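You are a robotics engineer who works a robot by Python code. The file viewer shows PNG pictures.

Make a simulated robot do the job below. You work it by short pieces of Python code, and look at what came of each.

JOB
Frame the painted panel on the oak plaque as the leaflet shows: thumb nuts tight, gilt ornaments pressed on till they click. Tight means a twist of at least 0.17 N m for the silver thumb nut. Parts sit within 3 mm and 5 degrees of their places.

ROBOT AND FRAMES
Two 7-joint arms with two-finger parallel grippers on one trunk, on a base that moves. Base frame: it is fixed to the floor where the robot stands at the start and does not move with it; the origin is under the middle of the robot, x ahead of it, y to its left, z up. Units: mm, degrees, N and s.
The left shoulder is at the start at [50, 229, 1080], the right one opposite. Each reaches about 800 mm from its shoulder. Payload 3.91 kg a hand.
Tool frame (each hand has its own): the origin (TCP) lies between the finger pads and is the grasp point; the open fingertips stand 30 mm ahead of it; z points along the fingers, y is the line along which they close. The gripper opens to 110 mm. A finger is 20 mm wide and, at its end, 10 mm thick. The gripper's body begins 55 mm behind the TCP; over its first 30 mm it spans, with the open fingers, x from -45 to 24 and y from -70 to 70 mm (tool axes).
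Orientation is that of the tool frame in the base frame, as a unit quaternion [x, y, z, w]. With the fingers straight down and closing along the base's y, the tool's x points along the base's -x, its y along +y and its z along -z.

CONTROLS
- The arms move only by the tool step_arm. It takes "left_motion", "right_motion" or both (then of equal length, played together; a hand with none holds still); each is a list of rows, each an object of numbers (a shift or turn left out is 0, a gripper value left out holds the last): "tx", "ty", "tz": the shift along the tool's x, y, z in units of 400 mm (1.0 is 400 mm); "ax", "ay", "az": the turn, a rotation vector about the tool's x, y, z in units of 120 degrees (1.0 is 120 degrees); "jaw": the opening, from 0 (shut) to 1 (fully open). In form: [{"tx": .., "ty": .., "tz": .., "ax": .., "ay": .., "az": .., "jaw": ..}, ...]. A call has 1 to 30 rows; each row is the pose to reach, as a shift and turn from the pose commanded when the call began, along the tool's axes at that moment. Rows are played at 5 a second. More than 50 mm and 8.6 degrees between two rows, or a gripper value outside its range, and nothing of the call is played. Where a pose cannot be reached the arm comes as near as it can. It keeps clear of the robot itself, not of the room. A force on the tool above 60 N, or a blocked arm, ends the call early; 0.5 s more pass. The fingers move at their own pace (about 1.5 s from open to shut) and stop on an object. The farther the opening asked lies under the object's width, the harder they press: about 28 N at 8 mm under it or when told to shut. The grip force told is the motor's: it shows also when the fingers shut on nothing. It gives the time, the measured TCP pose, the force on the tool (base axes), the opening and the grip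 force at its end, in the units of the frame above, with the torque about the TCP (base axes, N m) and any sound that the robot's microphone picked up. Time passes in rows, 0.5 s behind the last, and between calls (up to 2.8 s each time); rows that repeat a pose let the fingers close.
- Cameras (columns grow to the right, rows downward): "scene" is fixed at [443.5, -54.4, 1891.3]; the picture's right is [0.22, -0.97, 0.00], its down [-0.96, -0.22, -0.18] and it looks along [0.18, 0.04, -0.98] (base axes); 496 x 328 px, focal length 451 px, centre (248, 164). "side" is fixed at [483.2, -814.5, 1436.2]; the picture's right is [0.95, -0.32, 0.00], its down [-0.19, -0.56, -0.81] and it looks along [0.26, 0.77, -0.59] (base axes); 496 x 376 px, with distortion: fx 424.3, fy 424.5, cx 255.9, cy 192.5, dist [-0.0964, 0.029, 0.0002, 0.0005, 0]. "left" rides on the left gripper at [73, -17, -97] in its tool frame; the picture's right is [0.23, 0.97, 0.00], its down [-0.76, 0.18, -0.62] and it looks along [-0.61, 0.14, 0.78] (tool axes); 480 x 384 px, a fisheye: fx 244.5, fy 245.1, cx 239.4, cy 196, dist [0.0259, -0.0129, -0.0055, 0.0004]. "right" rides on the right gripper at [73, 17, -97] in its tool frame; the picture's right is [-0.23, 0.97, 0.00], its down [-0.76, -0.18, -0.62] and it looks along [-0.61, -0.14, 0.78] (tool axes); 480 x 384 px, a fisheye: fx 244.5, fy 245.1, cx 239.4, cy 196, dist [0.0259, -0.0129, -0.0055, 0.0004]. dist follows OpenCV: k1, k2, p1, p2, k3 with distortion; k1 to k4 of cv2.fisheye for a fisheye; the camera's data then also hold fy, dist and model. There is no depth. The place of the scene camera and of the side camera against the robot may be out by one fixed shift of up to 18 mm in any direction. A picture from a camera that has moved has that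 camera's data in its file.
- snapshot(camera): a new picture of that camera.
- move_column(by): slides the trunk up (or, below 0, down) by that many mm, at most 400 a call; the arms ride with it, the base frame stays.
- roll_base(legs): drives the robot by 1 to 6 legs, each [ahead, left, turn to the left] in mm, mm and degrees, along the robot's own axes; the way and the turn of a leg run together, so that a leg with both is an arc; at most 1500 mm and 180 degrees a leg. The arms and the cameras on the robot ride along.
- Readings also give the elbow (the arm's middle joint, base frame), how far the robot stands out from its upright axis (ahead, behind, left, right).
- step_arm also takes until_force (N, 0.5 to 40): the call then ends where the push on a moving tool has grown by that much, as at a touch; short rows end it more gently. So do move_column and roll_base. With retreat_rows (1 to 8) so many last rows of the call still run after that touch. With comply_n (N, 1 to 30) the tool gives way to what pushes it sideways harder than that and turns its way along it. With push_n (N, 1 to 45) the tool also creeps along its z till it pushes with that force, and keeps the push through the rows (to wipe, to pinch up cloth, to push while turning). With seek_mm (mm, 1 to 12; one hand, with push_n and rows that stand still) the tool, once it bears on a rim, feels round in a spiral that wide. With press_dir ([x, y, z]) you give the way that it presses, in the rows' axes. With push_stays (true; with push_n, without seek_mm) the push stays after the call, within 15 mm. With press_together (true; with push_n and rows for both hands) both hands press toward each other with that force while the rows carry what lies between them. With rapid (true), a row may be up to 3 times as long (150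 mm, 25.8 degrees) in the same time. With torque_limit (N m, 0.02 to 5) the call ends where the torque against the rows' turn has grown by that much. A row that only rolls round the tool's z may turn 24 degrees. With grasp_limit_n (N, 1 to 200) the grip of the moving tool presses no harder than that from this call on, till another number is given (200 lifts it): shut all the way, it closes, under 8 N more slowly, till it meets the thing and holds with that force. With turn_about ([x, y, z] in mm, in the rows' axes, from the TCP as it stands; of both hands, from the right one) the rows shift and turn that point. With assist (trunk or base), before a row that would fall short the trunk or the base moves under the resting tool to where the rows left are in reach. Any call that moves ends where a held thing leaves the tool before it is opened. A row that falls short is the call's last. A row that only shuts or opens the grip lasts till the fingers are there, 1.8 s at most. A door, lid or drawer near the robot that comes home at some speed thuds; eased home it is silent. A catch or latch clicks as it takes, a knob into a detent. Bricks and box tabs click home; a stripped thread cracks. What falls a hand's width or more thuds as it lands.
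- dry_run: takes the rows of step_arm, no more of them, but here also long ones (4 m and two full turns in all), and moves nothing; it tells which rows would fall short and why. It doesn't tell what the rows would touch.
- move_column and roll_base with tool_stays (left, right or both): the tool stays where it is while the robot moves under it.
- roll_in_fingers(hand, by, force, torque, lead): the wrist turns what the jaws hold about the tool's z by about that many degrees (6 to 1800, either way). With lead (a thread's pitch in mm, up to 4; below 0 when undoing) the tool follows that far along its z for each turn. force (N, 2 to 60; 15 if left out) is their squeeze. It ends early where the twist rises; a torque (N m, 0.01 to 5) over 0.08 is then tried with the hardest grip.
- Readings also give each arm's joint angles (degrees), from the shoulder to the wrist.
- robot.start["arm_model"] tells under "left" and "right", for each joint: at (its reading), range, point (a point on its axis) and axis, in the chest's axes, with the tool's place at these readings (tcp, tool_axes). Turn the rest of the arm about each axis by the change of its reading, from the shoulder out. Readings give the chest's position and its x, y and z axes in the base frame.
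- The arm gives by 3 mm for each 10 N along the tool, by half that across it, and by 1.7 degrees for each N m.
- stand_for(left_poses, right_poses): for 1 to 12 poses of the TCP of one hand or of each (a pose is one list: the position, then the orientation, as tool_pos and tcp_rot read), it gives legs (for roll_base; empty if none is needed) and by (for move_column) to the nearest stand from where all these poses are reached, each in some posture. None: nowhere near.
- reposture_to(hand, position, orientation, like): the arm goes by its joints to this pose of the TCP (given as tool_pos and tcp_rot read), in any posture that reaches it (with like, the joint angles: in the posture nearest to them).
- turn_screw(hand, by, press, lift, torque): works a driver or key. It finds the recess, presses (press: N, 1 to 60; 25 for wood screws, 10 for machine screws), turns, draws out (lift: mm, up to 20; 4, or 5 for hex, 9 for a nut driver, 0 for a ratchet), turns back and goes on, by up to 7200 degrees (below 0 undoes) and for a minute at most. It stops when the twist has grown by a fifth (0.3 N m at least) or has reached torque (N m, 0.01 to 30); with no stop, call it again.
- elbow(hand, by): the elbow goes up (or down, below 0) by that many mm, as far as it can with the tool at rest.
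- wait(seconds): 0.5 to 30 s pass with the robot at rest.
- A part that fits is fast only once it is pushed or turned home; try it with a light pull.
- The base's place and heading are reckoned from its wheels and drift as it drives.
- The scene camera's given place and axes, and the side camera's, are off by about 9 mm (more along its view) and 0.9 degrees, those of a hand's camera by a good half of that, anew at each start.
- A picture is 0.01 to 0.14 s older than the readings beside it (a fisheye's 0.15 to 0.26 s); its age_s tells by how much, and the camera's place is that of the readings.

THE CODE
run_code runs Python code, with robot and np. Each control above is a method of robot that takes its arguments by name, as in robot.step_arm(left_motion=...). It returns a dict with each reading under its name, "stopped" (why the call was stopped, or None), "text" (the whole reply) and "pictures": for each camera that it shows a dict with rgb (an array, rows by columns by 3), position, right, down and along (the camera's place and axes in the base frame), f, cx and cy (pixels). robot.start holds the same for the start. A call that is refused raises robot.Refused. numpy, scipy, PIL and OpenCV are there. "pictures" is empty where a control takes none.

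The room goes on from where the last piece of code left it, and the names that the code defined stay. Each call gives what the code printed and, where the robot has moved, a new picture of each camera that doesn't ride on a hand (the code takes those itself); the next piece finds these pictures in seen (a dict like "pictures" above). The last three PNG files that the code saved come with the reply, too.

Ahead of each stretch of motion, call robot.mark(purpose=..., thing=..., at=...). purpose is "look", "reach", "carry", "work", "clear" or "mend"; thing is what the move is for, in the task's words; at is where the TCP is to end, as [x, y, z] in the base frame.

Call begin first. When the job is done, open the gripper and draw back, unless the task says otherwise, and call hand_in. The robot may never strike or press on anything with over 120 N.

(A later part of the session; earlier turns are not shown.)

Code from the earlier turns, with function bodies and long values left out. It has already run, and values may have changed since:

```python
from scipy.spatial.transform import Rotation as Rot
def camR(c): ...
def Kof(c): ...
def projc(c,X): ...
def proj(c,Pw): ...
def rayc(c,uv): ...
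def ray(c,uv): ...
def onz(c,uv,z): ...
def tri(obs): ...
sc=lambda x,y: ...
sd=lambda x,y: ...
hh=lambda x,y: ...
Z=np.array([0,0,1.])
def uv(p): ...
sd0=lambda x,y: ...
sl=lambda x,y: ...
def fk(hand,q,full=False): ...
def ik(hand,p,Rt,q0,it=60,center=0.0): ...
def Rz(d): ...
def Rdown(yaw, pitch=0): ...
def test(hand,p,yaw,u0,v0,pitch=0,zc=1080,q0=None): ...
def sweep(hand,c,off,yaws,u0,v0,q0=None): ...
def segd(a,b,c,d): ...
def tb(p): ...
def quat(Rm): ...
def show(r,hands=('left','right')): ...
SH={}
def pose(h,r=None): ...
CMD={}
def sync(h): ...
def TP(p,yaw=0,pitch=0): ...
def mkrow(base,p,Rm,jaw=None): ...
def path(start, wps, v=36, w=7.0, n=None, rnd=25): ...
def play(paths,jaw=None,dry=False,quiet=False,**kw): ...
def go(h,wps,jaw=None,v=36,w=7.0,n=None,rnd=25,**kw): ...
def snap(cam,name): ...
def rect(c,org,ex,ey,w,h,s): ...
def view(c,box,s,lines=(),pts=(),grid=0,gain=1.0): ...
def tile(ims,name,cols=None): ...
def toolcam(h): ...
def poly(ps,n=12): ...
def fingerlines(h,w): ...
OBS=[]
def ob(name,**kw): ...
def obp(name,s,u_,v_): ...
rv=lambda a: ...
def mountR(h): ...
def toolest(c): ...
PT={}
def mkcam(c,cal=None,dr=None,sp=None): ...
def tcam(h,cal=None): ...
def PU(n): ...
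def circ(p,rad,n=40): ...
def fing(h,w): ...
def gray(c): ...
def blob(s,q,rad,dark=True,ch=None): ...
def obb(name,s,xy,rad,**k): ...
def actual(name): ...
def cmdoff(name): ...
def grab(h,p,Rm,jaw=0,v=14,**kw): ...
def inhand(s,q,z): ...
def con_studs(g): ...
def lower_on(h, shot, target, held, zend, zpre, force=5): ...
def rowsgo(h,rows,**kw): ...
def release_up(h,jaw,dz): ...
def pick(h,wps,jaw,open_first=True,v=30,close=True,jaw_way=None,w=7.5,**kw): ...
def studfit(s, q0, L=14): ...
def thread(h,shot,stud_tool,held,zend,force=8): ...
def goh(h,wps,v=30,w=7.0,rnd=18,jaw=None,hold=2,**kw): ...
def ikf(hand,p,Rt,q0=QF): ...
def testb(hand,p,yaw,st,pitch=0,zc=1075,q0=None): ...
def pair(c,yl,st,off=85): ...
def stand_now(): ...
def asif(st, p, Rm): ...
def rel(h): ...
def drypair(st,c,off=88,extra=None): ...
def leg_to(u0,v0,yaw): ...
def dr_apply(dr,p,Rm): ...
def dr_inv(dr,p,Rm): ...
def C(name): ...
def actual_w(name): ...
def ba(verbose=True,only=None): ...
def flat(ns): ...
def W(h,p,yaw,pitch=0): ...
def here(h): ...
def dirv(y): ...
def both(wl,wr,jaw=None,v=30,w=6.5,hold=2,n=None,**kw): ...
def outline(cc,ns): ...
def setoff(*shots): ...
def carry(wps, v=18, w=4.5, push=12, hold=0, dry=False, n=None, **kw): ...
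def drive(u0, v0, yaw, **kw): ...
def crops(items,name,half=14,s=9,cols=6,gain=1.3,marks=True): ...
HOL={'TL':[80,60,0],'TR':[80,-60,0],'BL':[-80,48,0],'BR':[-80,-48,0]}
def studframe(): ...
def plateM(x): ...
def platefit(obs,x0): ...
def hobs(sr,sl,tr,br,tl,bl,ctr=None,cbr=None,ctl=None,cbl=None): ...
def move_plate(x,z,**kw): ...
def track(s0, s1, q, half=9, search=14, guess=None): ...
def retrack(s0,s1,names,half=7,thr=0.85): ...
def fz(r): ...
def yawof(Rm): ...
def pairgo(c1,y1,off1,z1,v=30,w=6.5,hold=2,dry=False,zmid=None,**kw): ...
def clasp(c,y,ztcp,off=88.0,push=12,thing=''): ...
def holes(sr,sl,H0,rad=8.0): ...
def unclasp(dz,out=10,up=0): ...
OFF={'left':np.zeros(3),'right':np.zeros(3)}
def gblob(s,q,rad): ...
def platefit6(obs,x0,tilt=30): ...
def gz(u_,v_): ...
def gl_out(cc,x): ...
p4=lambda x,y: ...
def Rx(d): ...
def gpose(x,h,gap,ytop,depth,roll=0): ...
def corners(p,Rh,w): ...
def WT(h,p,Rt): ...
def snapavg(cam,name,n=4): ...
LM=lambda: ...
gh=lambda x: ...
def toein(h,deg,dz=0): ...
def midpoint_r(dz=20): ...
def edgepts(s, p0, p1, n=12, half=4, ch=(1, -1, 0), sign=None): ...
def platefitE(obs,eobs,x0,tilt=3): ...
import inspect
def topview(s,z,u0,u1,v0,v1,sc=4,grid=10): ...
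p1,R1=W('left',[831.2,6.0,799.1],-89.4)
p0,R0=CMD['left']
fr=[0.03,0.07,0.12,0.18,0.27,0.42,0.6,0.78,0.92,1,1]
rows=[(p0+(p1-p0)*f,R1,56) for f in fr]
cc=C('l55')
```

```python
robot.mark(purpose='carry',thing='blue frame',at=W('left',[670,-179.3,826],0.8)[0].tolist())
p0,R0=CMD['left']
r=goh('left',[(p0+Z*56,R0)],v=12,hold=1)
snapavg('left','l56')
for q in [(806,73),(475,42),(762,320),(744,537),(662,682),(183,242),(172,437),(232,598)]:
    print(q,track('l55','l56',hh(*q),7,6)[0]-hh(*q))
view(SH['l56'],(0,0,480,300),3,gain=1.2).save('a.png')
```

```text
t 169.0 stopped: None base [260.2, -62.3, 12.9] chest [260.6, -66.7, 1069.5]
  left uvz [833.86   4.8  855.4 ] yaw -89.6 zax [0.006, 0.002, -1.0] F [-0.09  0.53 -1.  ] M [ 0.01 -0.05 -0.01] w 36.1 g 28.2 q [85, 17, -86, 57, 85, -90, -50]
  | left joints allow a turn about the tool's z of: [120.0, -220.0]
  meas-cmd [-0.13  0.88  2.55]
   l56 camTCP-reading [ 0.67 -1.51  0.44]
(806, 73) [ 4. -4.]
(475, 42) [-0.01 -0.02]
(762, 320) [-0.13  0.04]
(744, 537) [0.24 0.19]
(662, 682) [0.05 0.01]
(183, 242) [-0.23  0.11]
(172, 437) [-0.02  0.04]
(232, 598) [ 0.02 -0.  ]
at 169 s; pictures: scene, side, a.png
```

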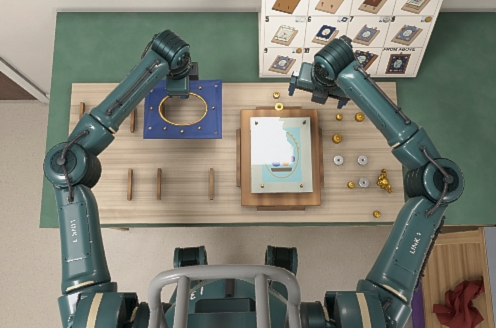

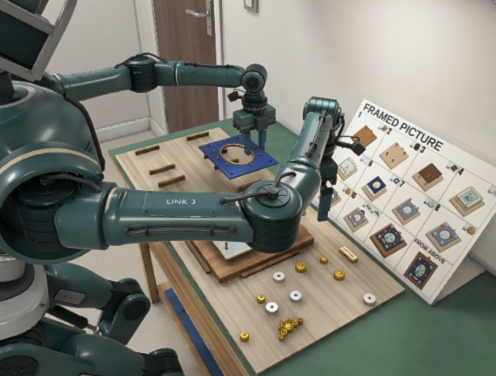

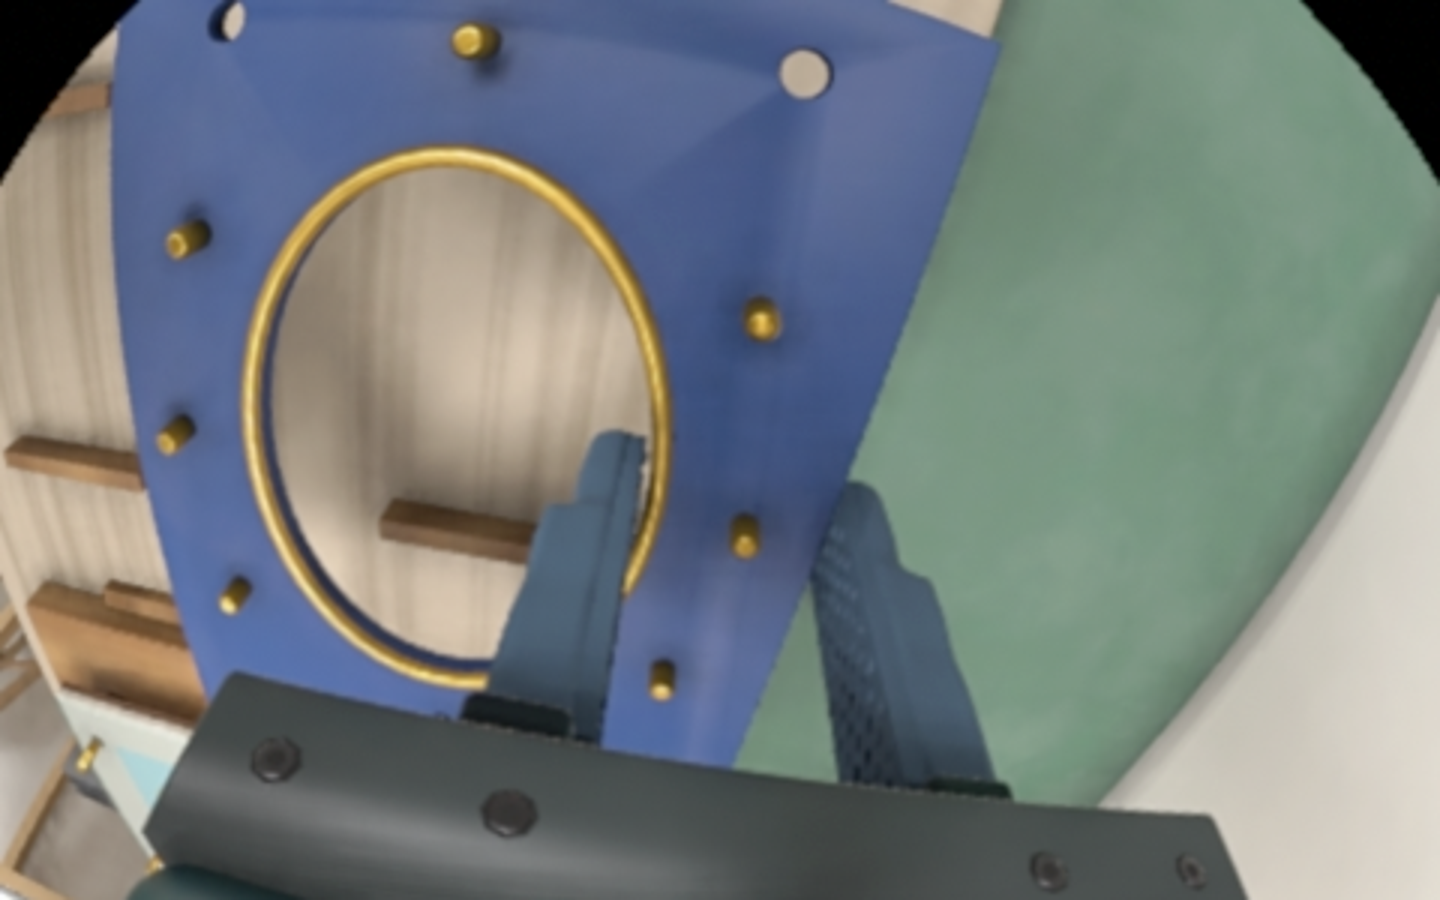

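```python
qBL=blob('l55',hh(806,73),11); qBR=hh(226,21); qc=hh(1000,44)
print(qBL*3+1.5)
eL=edgepts('l56',hh(985,85),hh(868,425),n=6,ch=(0,-1,1)); eL2=edgepts('l56',hh(795,620),hh(742,750),n=3,ch=(0,-1,1)); eR=edgepts('l56',hh(113,140),hh(113,220),n=2,ch=(-1,0,1)); eR2=edgepts('l56',hh(155,540),hh(170,590),n=2,ch=(-1,0,1))
t=tcam('left')
for zt in(21,21.5,22.5):
    a,b,c_=[np.ravel(onz(t,q,zt)) for q in(qBL,qBR,qc)]
    print(zt,a,b,c_,'dist',np.linalg.norm(a-b),'ang',np.degrees(np.arctan2(a[0]-b[0],a[1]-b[1])))
    print(np.array([np.ravel(onz(t,q,zt))[:2] for q in np.r_[eL,eL2,eR,eR2]]).round(1).tolist())
```

```text
[806.35  73.2 ]
21 [79.73 -8.23 21.  ] [  79.71 -103.18   21.  ] [94.16 18.07 21.  ] dist 94.95791883095993 ang 0.015065796613029465
[[87.0, 18.4], [75.3, 18.4], [63.6, 18.4], [51.7, 18.3], [39.3, 18.3], [26.1, 18.3], [-19.9, 18.3], [-40.0, 18.3], [-64.1, 18.3], [59.6, -129.9], [43.6, -129.9], [-32.1, -130.2], [-47.9, -130.6]]
21.5 [79.75 -8.18 21.5 ] [  79.73 -103.55   21.5 ] [94.24 18.23 21.5 ] dist 95.36877188232536 ang 0.01506579661303213
[[87.0, 18.6], [75.3, 18.5], [63.5, 18.5], [51.6, 18.5], [39.1, 18.4], [25.9, 18.5], [-20.3, 18.4], [-40.5, 18.5], [-64.7, 18.4], [59.5, -130.4], [43.4, -130.4], [-32.6, -130.7], [-48.5, -131.1]]
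22.5 [79.8  -8.08 22.5 ] [  79.77 -104.27   22.5 ] [94.41 18.56 22.5 ] dist 96.19047798505626 ang 0.015065796613028919
[[87.1, 18.9], [75.3, 18.9], [63.4, 18.8], [51.4, 18.8], [38.8, 18.8], [25.5, 18.8], [-21.2, 18.8], [-41.5, 18.8], [-65.9, 18.7], [59.4, -131.3], [43.2, -131.3], [-33.5, -131.7], [-49.5, -132.1]]
at 169 s; pictures: none, as the robot has not moved
```

```python
FH=np.array([-0.25,-56.0,22.0])
def frame_tcp(z,du=0,dv=0,dy=0):
    c_,y_,_=studframe(); y_+=dy; o=Rz(y_)@np.array([-FH[0],FH[1],0]); return W('left',[c_[0]-o[0]+du,c_[1]-o[1]+dv,z],y_)
OFF['left']=np.array([-0.3,0,-1.5])
a=frame_tcp(858); b=frame_tcp(850)
pl=path(CMD['left'],[a,b],v=24,w=6.5,rnd=10); print(len(pl))
rr=play({'left':pl},dry=True)
if 'every row' in rr['text']:
    r=goh('left',[a,b],v=24,w=6.5,rnd=10,hold=2,until_force=None) if False else goh('left',[a,b],v=24,w=6.5,rnd=10,hold=2)
    snapavg('left','l57'); snapavg('right','r57')
    ims=[]
    for s in('l57','r57'):
        cc=C(s); ims.append(view(SH[s],(0,0,480,300),3,[],[proj(cc,PT[n])[0] for n in PT if n in('sFLt','sFRt','sNLt','sNRt','ring','cFl','cFr','cNl','cNr','cLf','cLn','cRf','cRn','nA','nB','nC','nD')],gain=1.2))
    tile(ims,'a.png',1)
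```

```text
15
every row is in reach
t 172.5 stopped: None base [260.2, -62.3, 12.9] chest [260.0, -64.5, 1069.6]
  left uvz [ 671.98 -178.6   850.7 ] yaw -76.6 zax [0.006, -0.006, -1.0] F [-0.27  0.16 -1.2 ] M [ 0.02 -0.   -0.02] w 36.1 g 28.6 q [83, 5, -88, 85, 83, -91, 3]
  | left joints allow a turn about the tool's z of: [170.0, -170.0]
  meas-cmd [0.87 1.43 2.2 ]
   l57 camTCP-reading [-0.37 -0.84 -0.53]
   r57 camTCP-reading [-0.38  2.41 -1.22]
at 173 s; pictures: scene, side, a.png
```

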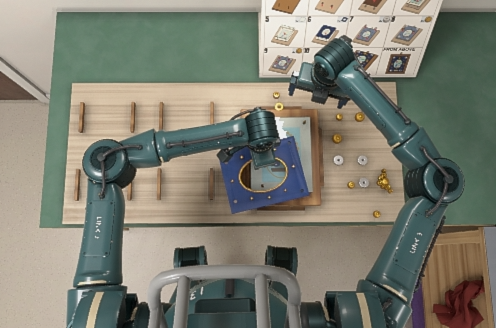

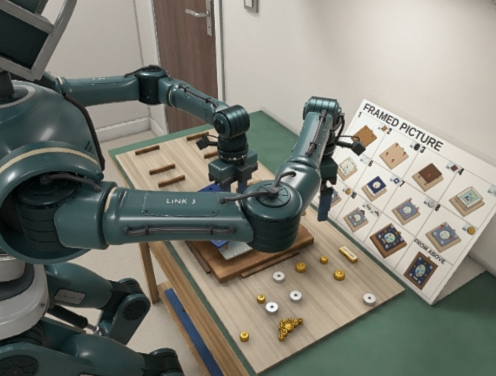

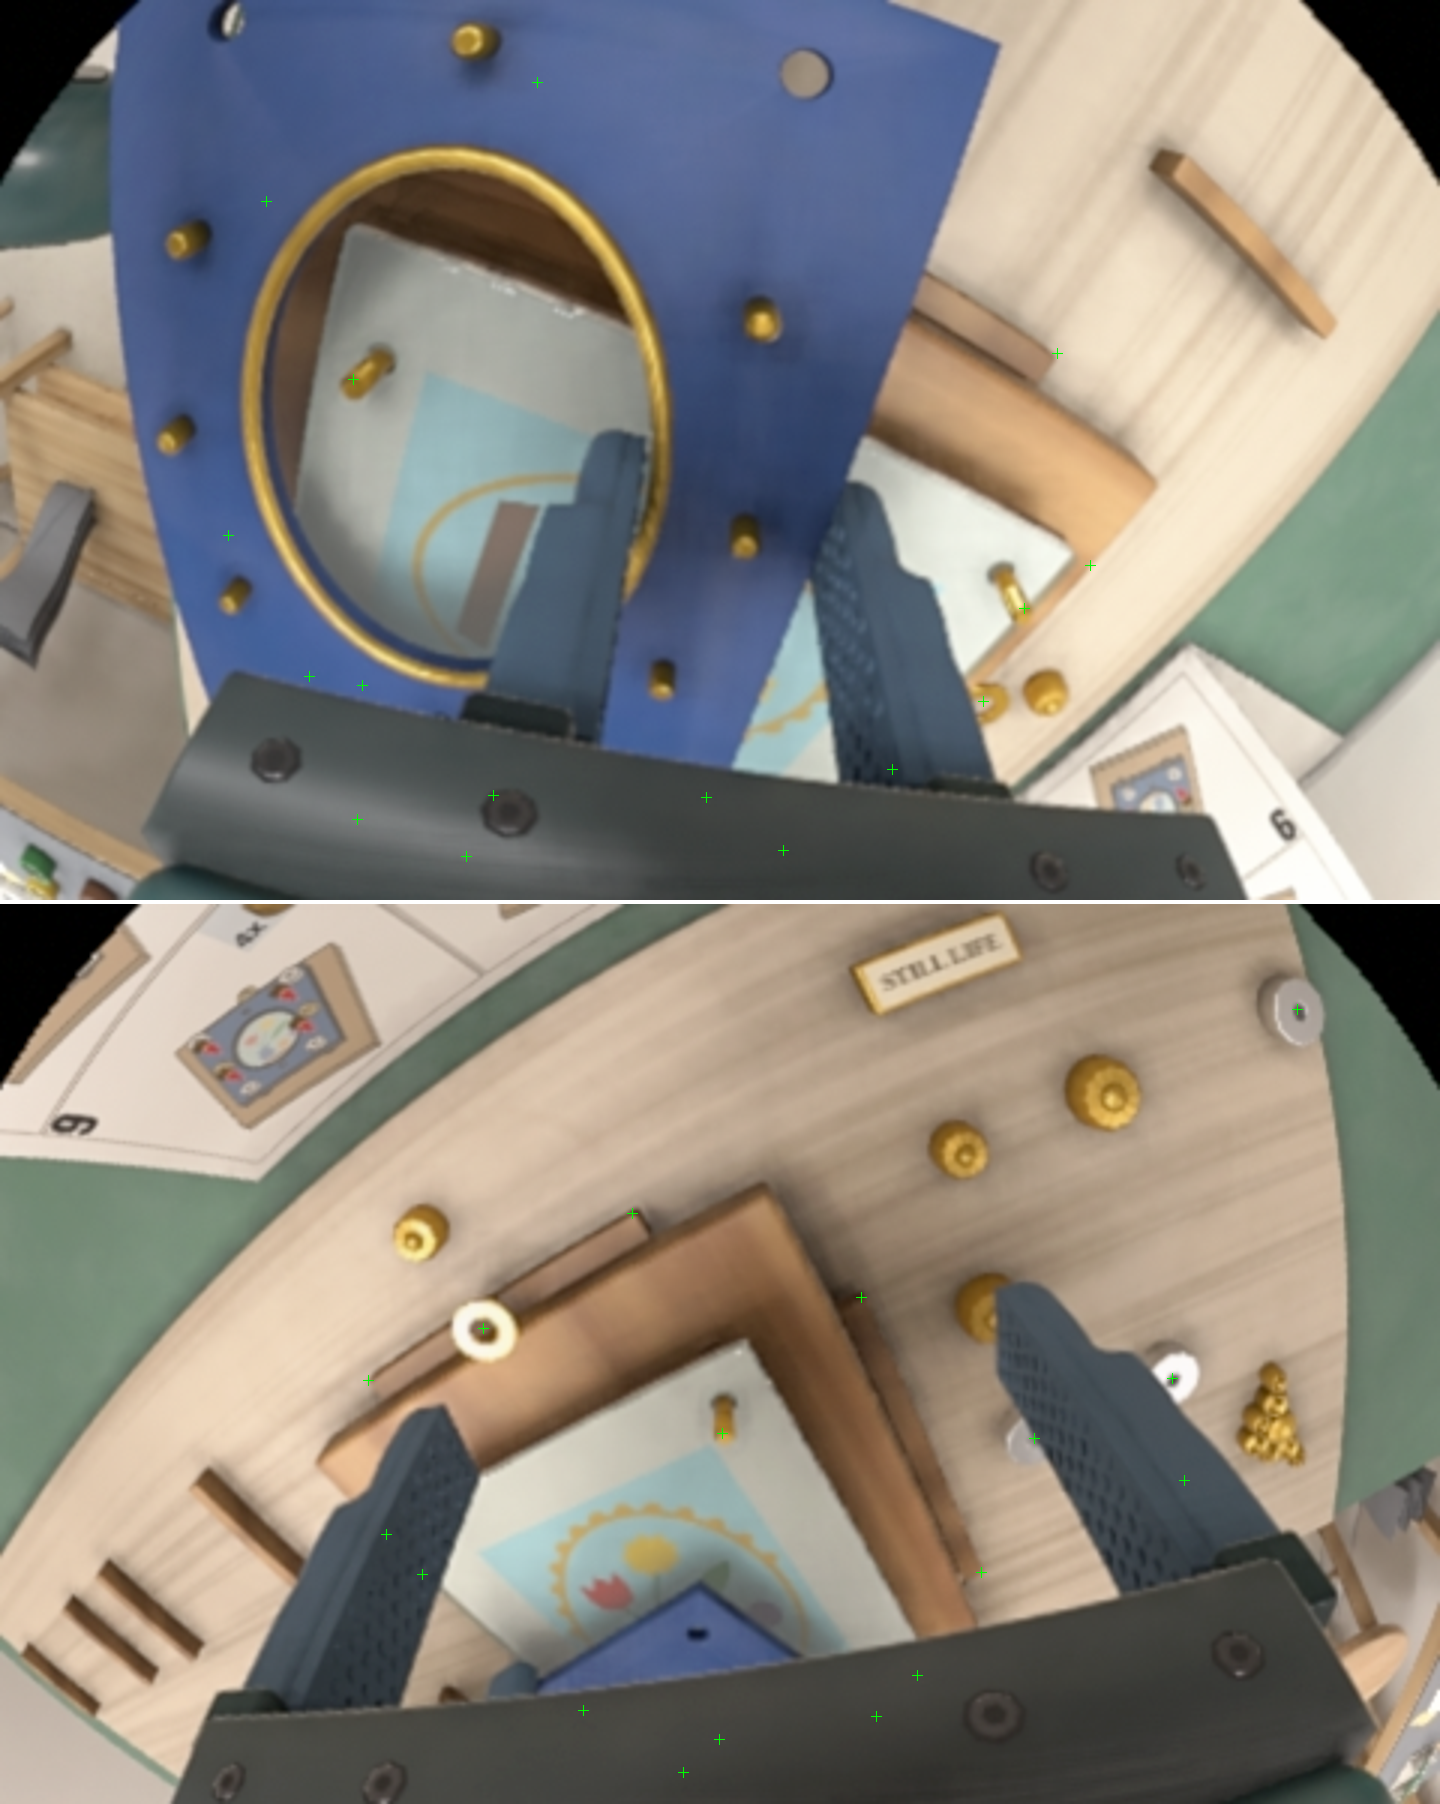

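```python
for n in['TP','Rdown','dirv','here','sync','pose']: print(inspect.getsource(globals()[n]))
print(R0)
import dis,types
used=set()
def names(co):
    s=set(co.co_names)
    for k in co.co_consts:
        if isinstance(k,types.CodeType): s|=names(k)
    return s
for n,f in list(globals().items()):
    if isinstance(f,types.FunctionType) and f.__code__.co_filename.startswith('code'): used|=names(f.__code__)
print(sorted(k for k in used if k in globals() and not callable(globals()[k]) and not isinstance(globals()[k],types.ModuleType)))
```

```text
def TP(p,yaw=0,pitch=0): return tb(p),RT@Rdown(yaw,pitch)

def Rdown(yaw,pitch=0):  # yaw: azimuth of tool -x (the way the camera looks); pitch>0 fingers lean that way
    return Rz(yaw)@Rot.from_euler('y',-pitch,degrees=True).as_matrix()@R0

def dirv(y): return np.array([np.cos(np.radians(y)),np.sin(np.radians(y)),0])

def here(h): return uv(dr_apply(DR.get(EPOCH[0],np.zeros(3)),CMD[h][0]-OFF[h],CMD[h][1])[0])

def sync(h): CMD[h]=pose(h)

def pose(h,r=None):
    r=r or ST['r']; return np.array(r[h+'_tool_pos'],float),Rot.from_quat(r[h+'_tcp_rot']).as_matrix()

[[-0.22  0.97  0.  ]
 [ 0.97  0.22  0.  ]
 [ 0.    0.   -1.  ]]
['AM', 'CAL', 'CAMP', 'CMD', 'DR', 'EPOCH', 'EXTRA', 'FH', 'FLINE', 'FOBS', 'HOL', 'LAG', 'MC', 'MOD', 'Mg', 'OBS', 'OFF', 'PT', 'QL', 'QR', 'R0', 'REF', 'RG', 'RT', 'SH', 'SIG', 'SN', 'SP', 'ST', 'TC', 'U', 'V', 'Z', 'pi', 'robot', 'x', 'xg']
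at 173 s; pictures: none, as the robot has not moved
```

```python
R0=np.diag([-1.,1,-1])
def Rdown(yaw,pitch=0): return Rz(yaw)@Rot.from_euler('y',-pitch,degrees=True).as_matrix()@np.diag([-1.,1,-1])
ob('sNLt',l57=(352,385)); ob('sFLt',l57=(1020,613)); ob('cLf',l57=(1056,354)); ob('ring',l57=(986,702))
retrack('r53','r57',['ring','cFl','cFr','sFRt','nC','nA'])
sg=ba(only=['l57','r57']); setoff('l57')
OFF['left'][2]=max(OFF['left'][2],-1.5)
wa=frame_tcp(850)
print(uv(wa[0]),np.degrees(Rot.from_matrix(wa[1]@CMD['left'][1].T).as_rotvec()))
rr=play({'left':path(CMD['left'],[wa],w=6.5)},dry=True)
if 'every row' in rr['text']:
    r=goh('left',[wa],v=24,w=6.5,hold=3)
    snapavg('left','l58'); snapavg('right','r58')
    ims=[]
    for s in('l58','r58'):
        cc=C(s); ims.append(view(SH[s],(0,0,480,300),3,[],[proj(cc,PT[n])[0] for n in PT if n in('sFLt','sFRt','sNLt','sNRt','ring','cFl','cFr','cNl','cNr','cLf','cLn','cRf','cRn','nA','nB','nC','nD')],gain=1.2))
    tile(ims,'a.png',1)
```

```text
left [ 1.46 -2.1   2.41  0.16  0.11  0.39] +- [0.27 0.25 0.32 0.08 0.07 0.06]
right [-3.06 -1.72  6.51  0.46 -0.41 -0.19] +- [0.25 0.22 0.3  0.08 0.07 0.06]
drift {0: array([-1.86,  2.73,  0.22]), 2: array([-2.2 , -5.57, -0.55]), 3: array([-1.65, -0.83,  0.16]), 4: array([-2.21, -4.62, -0.31]), 5: array([-1.83, -0.67,  0.32])}
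l26 rms 0.5 [ 0.39 -0.14  0.45 -0.03  0.06 -0.05] [('cLn', [-1.5, -0.1])]
l57 rms 0.54 [-0.16  0.71 -0.19 -0.02 -0.01 -0.08] []
le0 rms 0.42 [ 0.01 -0.04  0.17 -0.01 -0.02 -0.08] [('bcNR', [0.6, -1.3])]
r57 rms 0.19 [ 0.21  0.4  -0.46  0.04 -0.03  0.  ] []
left OFF [-0.7  -1.87 -1.66] true [ 669.58 -177.8   850.16] yaw -76.38 zax [0.006, -0.005, -1.0]
[ 670.68 -182.1   848.5 ] [ 0.    0.   77.01]
every row is in reach
t 176.4 stopped: None base [260.2, -62.3, 12.9] chest [259.5, -65.4, 1066.9]
  left uvz [ 670.39 -181.52  848.7 ] yaw 0.2 zax [0.005, 0.006, -1.0] F [-0.7   0.98 -0.8 ] M [ 0.04  0.   -0.02] w 36.1 g 27.7 q [82, 4, -86, 84, 82, -93, 80]
  | left joints allow a turn about the tool's z of: [250.0, -90.0]
  meas-cmd [-0.28  0.57  0.2 ]
   l58 camTCP-reading [0.11 0.94 0.14]
   r58 camTCP-reading [-0.33  2.35 -1.22]
at 176 s; pictures: scene, side, a.png
```

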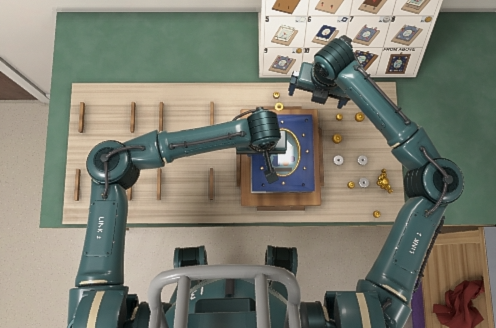

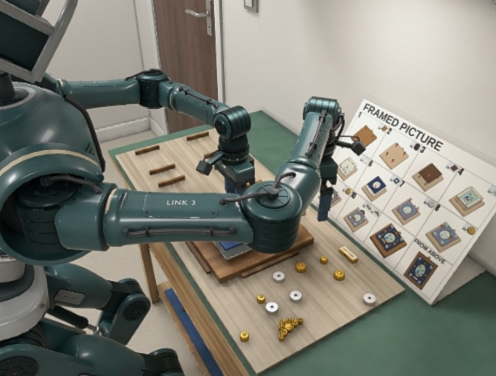

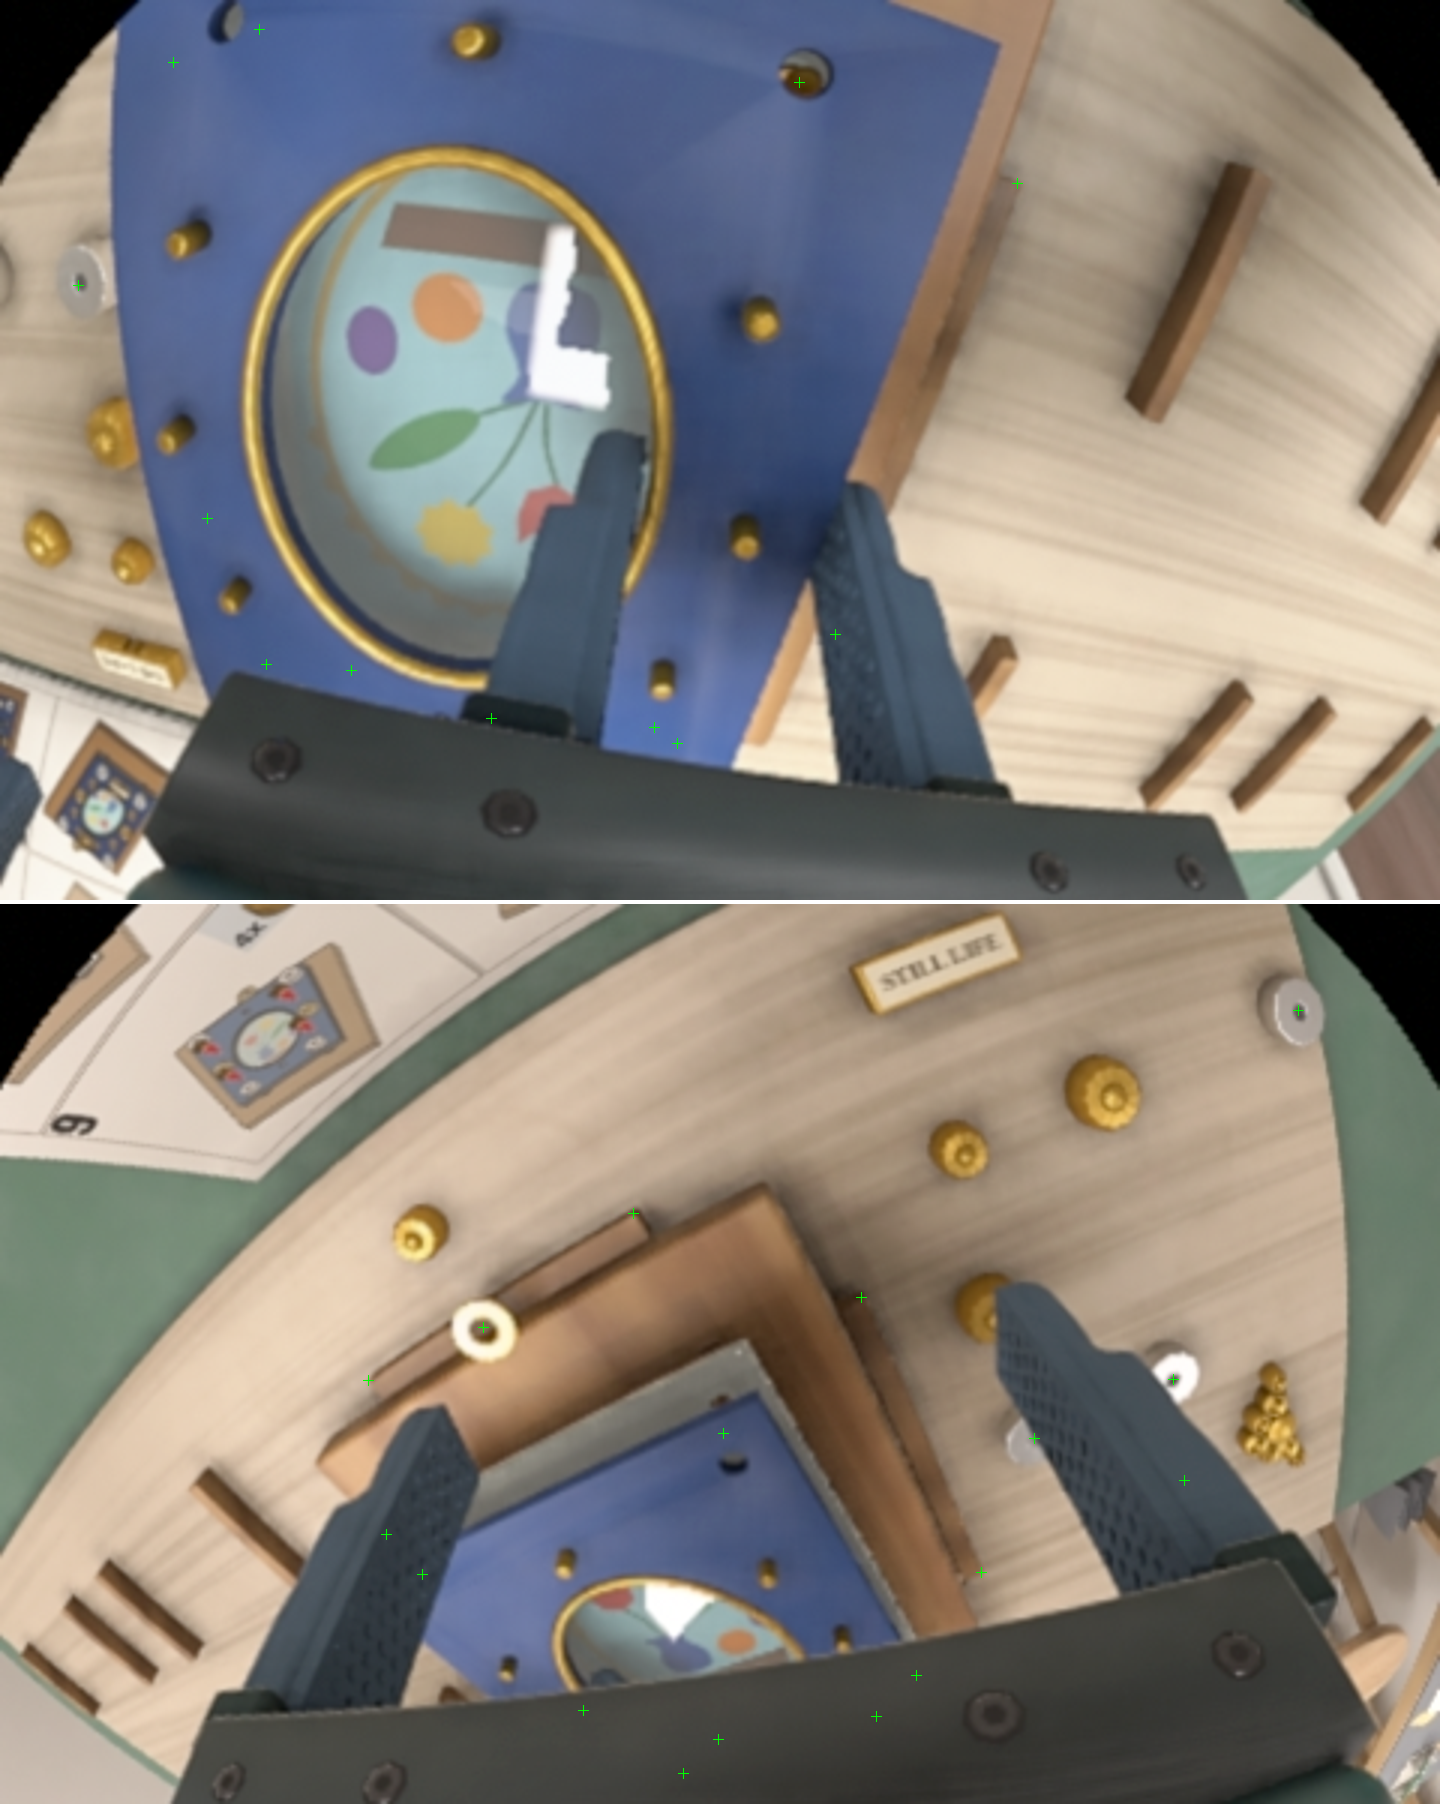

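```python
retrack('r57','r58',['ring','cFl','cFr','nC','nA'])
crops([('l58',hh(802,80),'NL'),('l58',hh(228,42),'NR'),('r58',hh(734,1462-904),'TR'),('r58',hh(758,1393-904),'cTR'),('l58',hh(80,283),'nB'),('l58',hh(1017,183),'cLn')],'a.png',half=14,s=16,cols=3,gain=1.5,marks=False)
```

```text
at 176 s; pictures: a.png
```

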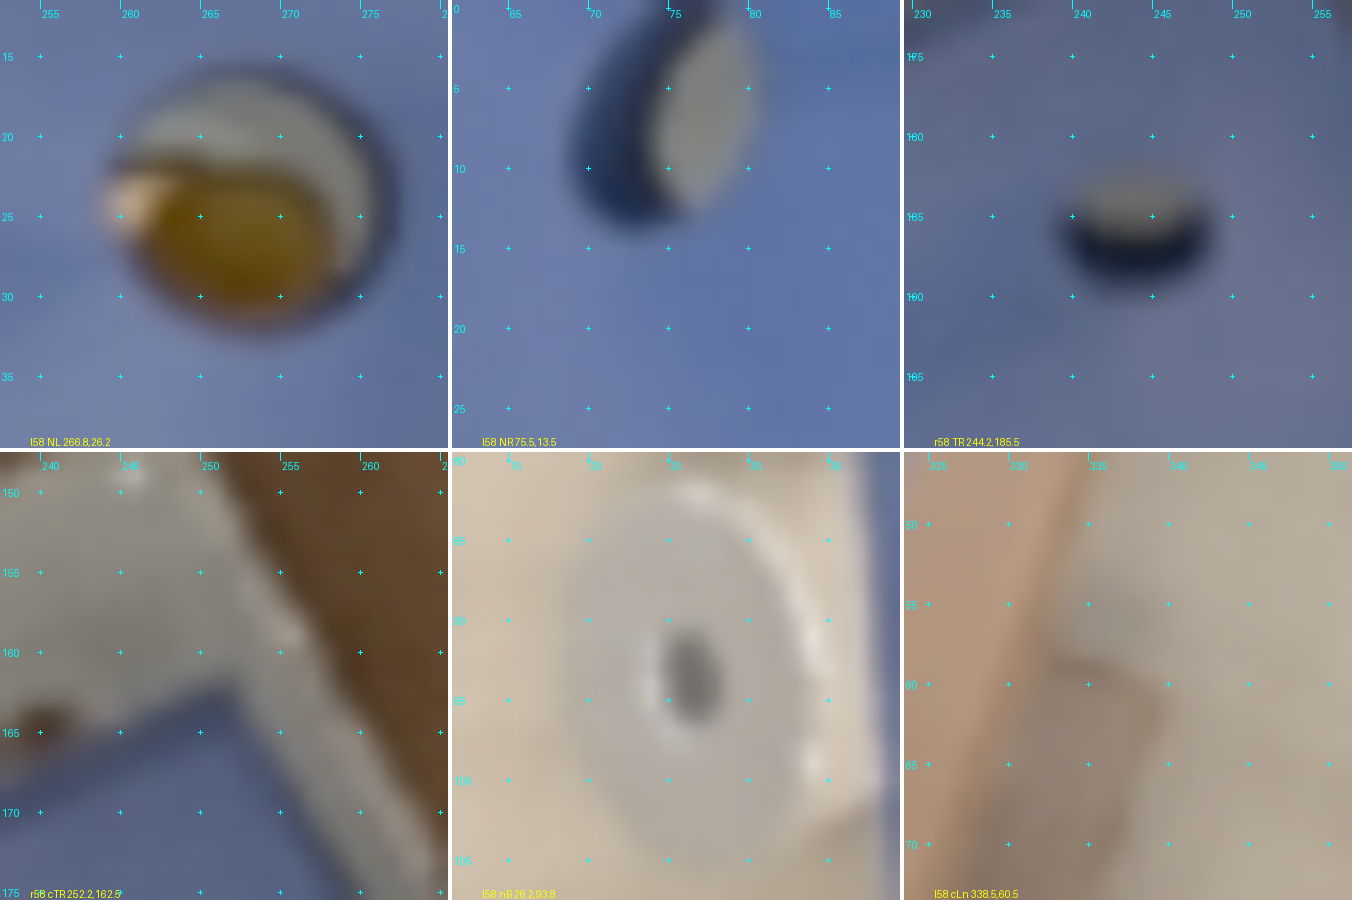

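```python
obp('sNLt','l58',267.3,27.2); obp('nB','l58',26.0,94.0); obp('cLn','l58',339.3,60.5)
sg=ba(only=['l58','r58']); setoff('l58')
obs=[('l58','BL',qBL),('l58','BR',np.array([75.0,6.3])),('l58','cBL',qc),('r58','TR',np.array([244.0,185.6]))]
eobs=[('l58','cTL','cBL',q) for q in np.r_[eL[::2],eL2]]
x=platefitE(obs,eobs,[670,-235,827,0.7,0,0],tilt=0.4); print(studframe())
for k,n in zip(('TL','TR','BL','BR'),('sFL','sFR','sNL','sNR')):
    print(k, x[:3]+plateM(x)@np.array(HOL[k],float)-uv(PT[n+'t']))
print('stud in tool',onz(tcam('left'),[267.3,27.2],33.0),'hole',onz(tcam('left'),qBL,22))
```

```text
left [ 1.48 -2.13  2.41  0.17  0.1   0.39] +- [0.27 0.25 0.32 0.08 0.07 0.06]
right [-3.07 -1.7   6.5   0.45 -0.4  -0.2 ] +- [0.24 0.22 0.3  0.08 0.07 0.06]
drift {0: array([-1.87,  2.74,  0.22]), 2: array([-2.17, -5.58, -0.55]), 3: array([-1.64, -0.85,  0.16]), 4: array([-2.16, -4.62, -0.3 ]), 5: array([-1.78, -0.7 ,  0.33])}
l26 rms 0.51 [ 0.39 -0.13  0.45 -0.03  0.06 -0.05] [('cLn', [-1.5, -0.1])]
l58 rms 0.12 [ 0.24 -0.38  0.04  0.   -0.01  0.04] []
le0 rms 0.42 [ 0.01 -0.05  0.17 -0.02 -0.01 -0.08] [('bcNR', [0.6, -1.3])]
r58 rms 0.16 [ 0.24  0.36 -0.43  0.03 -0.02 -0.03] []
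left OFF [ 0.15 -0.42 -0.22] true [ 668.36 -181.36  848.72] yaw 0.5 zax [0.004, 0.004, -1.0]
plate [ 668.95 -237.14  826.9     0.53    0.04   -0.54] +- [0.14 0.18 0.36 0.08 0.3  0.23]
 res [ 1.2 -0.6 -0.6 -0.  -0.2  1.2  0.3 -0.9  0.7  0.5  0.1 -0.3 -0.2 -0.5]
(array([ 670.19, -235.86,  815.75]), np.float64(0.7759916209284942), array([[-0.42, -0.3 ],
       [-0.32,  0.27],
       [ 0.41, -0.18],
       [ 0.33,  0.2 ]]))
TL [-0.57 -1.32 11.91]
TR [-1.18 -1.9  11.84]
BL [-1.46 -0.76 10.47]
BR [-1.79 -1.15 10.35]
stud in tool [78.57 -7.1  33.  ] hole [79.84 -8.12 22.  ]
at 176 s; pictures: none, as the robot has not moved
```

```python
pa,Ra=CMD['left']; wa=(pa+tb([1.1,1.3,-2.8]),Rz(0.25)@Ra)
r=goh('left',[wa],v=1.8,hold=3,until_force=5)
snapavg('left','l59'); snapavg('right','r59')
crops([('l59',hh(802,80),'NL'),('l59',hh(228,42),'NR'),('r59',hh(734,1462-904),'TR')],'a.png',half=14,s=16,cols=3,gain=1.5,marks=False)
```

```text
t 178.0 stopped: None base [260.2, -62.3, 12.9] chest [259.5, -65.4, 1066.9]
  left uvz [ 671.21 -181.09  847.3 ] yaw 0.6 zax [0.005, 0.006, -1.0] F [-0.04 -0.2  -1.4 ] M [ 0.05 -0.    0.01] w 36.1 g 28.3 q [82, 4, -86, 84, 82, -93, 80]
  | left joints allow a turn about the tool's z of: [250.0, -90.0]
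  meas-cmd [-0.57 -0.3   1.6 ]
   l59 camTCP-reading [ 1.01  0.68 -0.56]
   r59 camTCP-reading [-0.38  2.41 -1.32]
at 178 s; pictures: scene, side, a.png
```

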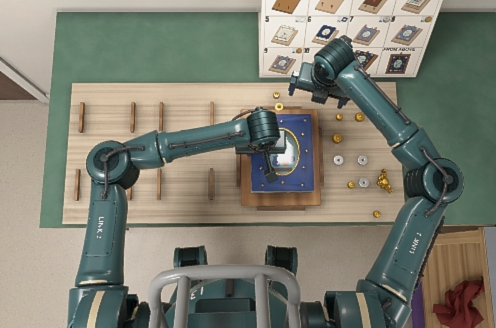

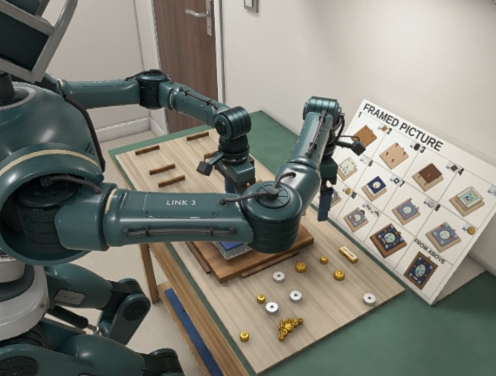

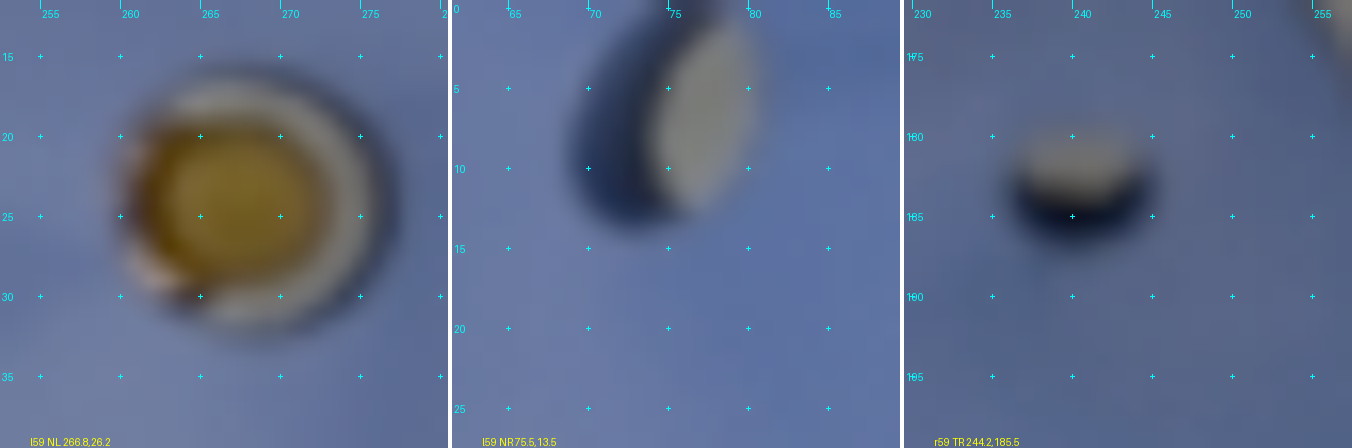

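```python
pa,Ra=CMD['left']; wa=(pa+tb([0,0.2,-14.8]),Ra)
r=goh('left',[wa],v=2.2,hold=2,until_force=5)
snapavg('left','l60'); snapavg('right','r60')
tile([view(SH['l60'],(40,0,360,256),2.5,gain=1.2),view(SH['r60'],(80,80,400,300),2.5,gain=1.2)],'a.png',2)
```

```text
t 180.8 stopped: stopped in row 11 (left hand): the force on the tool changed by as much as was asked; the commanded pose now lies on the row's line, as far along as the tool got base [260.2, -62.3, 12.9] chest [259.4, -65.4, 1066.9]
  left uvz [ 671.84 -179.19  833.  ] yaw 0.6 zax [0.002, 0.004, -1.0] F [0.06 0.7  0.5 ] M [-0.02  0.   -0.03] w 36.1 g 27.7 q [81, 4, -87, 84, 80, -92, 80]
  | left joints allow a turn about the tool's z of: [250.0, -90.0]
  | stopped in row 11 (left hand): the force on the tool changed by as much as was asked; the commanded pose now lies on the row's line, as far along as the tool got
  resync [0.07 1.41 2.1 ]
   l60 camTCP-reading [ 0.79 -0.41  0.84]
   r60 camTCP-reading [-0.36  2.5  -1.22]
at 181 s; pictures: scene, side, a.png
```

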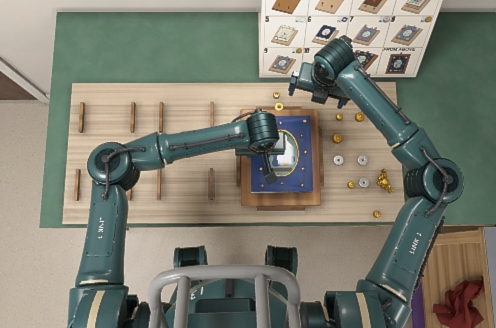

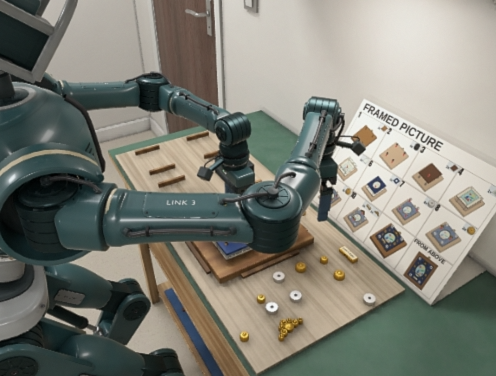

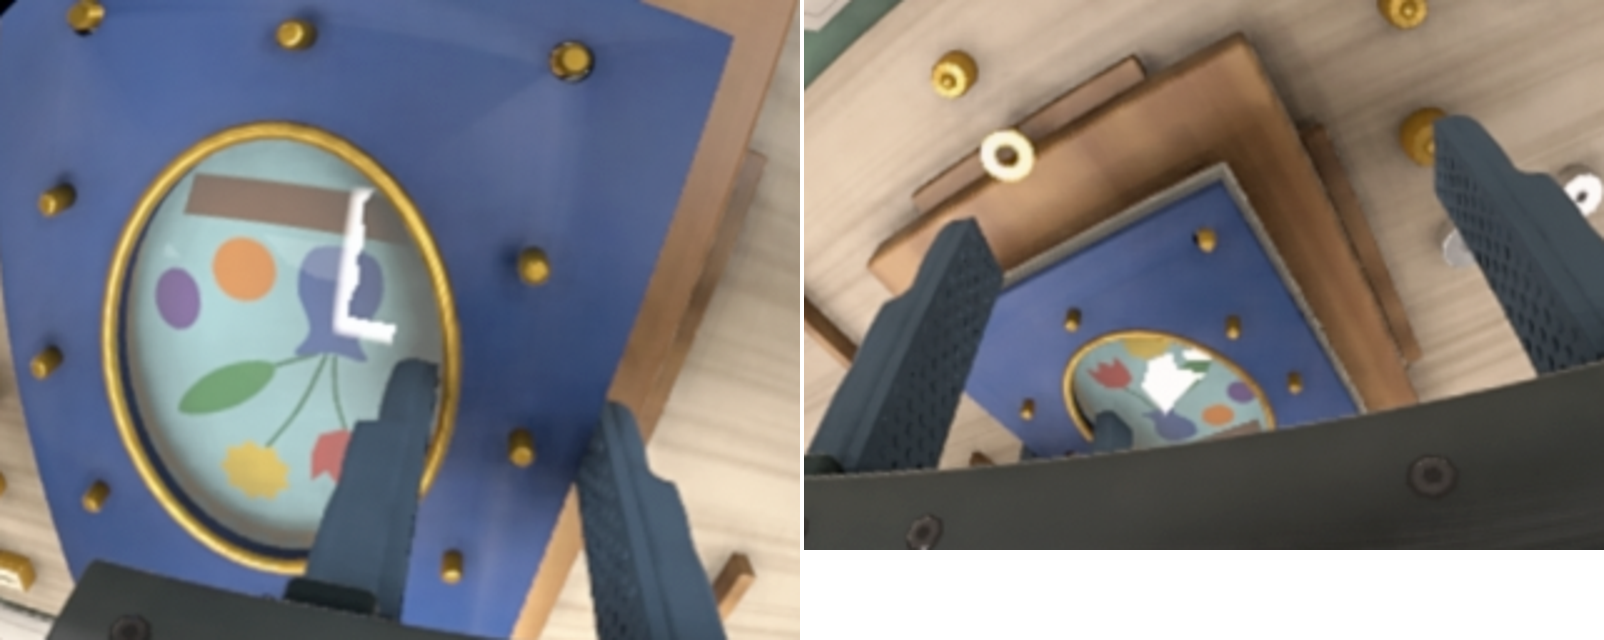

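```python
print(PU('nA'),PU('nB'),PU('nC'),PU('nD'))
setoff('r58')
pa,Ra=CMD['left']
robot.mark(purpose='clear',thing='blue frame',at=W('left',[660,30,890],-25)[0].tolist())
r=rowsgo('left',[(pa,Ra,50)])
OFF['left']=np.zeros(3)
wl=[(pa+Z*45,Ra),W('left',[660,30,890],-25)]
nA=PU('nA'); wr=[W('right',[nA[0],nA[1]+40,860],175),W('right',[nA[0],nA[1],812],180)]
robot.mark(purpose='reach',thing='silver thumb nut',at=W('right',[nA[0],nA[1],790],180)[0].tolist())
r=both(wl,wr,jaw={'right':40},v=26,hold=3)
snapavg('left','l61'); snapavg('right','r61')
ims=[]
for s in('l61','r61'):
    cc=C(s); ims.append(view(SH[s],(0,0,480,300),3,[],[proj(cc,PT[n])[0] for n in PT if n in('sFLt','sFRt','sNLt','sNRt','ring','cFl','cFr','cNl','cNr','cLf','cLn','cRf','cRn','nA','nB','nC','nD')],gain=1.2))
tile(ims,'a.png',1)
```

```text
[ 788.06 -530.31  767.67] [ 662.92 -384.95  767.74] [ 663.44 -447.38  767.62] [ 605.85 -447.93  767.65]
right OFF [-0.25 -0.68  0.09] true [ 792.39 -314.29  894.91] yaw 165.08 zax [-0.01, 0.003, -1.0]
t 181.3 stopped: None base [260.2, -62.3, 12.9] chest [259.5, -65.3, 1066.9]
  left uvz [ 671.84 -179.19  833.1 ] yaw 0.6 zax [0.002, 0.004, -1.0] F [-0.17  0.14 -0.4 ] M [-0.01  0.02 -0.02] w 50.1 g 0.0 q [81, 4, -87, 84, 80, -92, 80]
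  | left joints allow a turn about the tool's z of: [250.0, -90.0]
  meas-cmd [0.  0.  0.1]
t 184.8 stopped: None base [260.2, -62.3, 12.9] chest [259.2, -66.1, 1065.9]
  left uvz [663.32  30.42 890.6 ] yaw -25.4 zax [0.001, 0.004, -1.0] F [0.18 0.78 0.5 ] M [ 0.01 -0.04  0.  ] w 50.1 g 0.1 q [84, 41, -80, 110, 88, -98, 43]
  right uvz [ 787.66 -531.77  813.5 ] yaw 179.5 zax [-0.01, 0.001, -1.0] F [-0.05  0.22  0.1 ] M [ 0.02 -0.01  0.01] w 40.6 g 0.0 q [78, 52, -82, 65, 84, -86, -167]
  | left joints allow a turn about the tool's z of: [210.0, -130.0]
  | right joints allow a turn about the tool's z of: [340.0, 0.0]
  meas-cmd left [-0.06  0.69  0.6 ] [ 0.23 -0.03 -0.12]
  meas-cmd right [-0.31  0.21  1.41] [-0.06  0.57 -0.2 ]
   l61 camTCP-reading [-1.43 -1.77 -0.86]
   r61 camTCP-reading [ 0.48  0.32 -1.55]
at 185 s; pictures: scene, side, a.png
```

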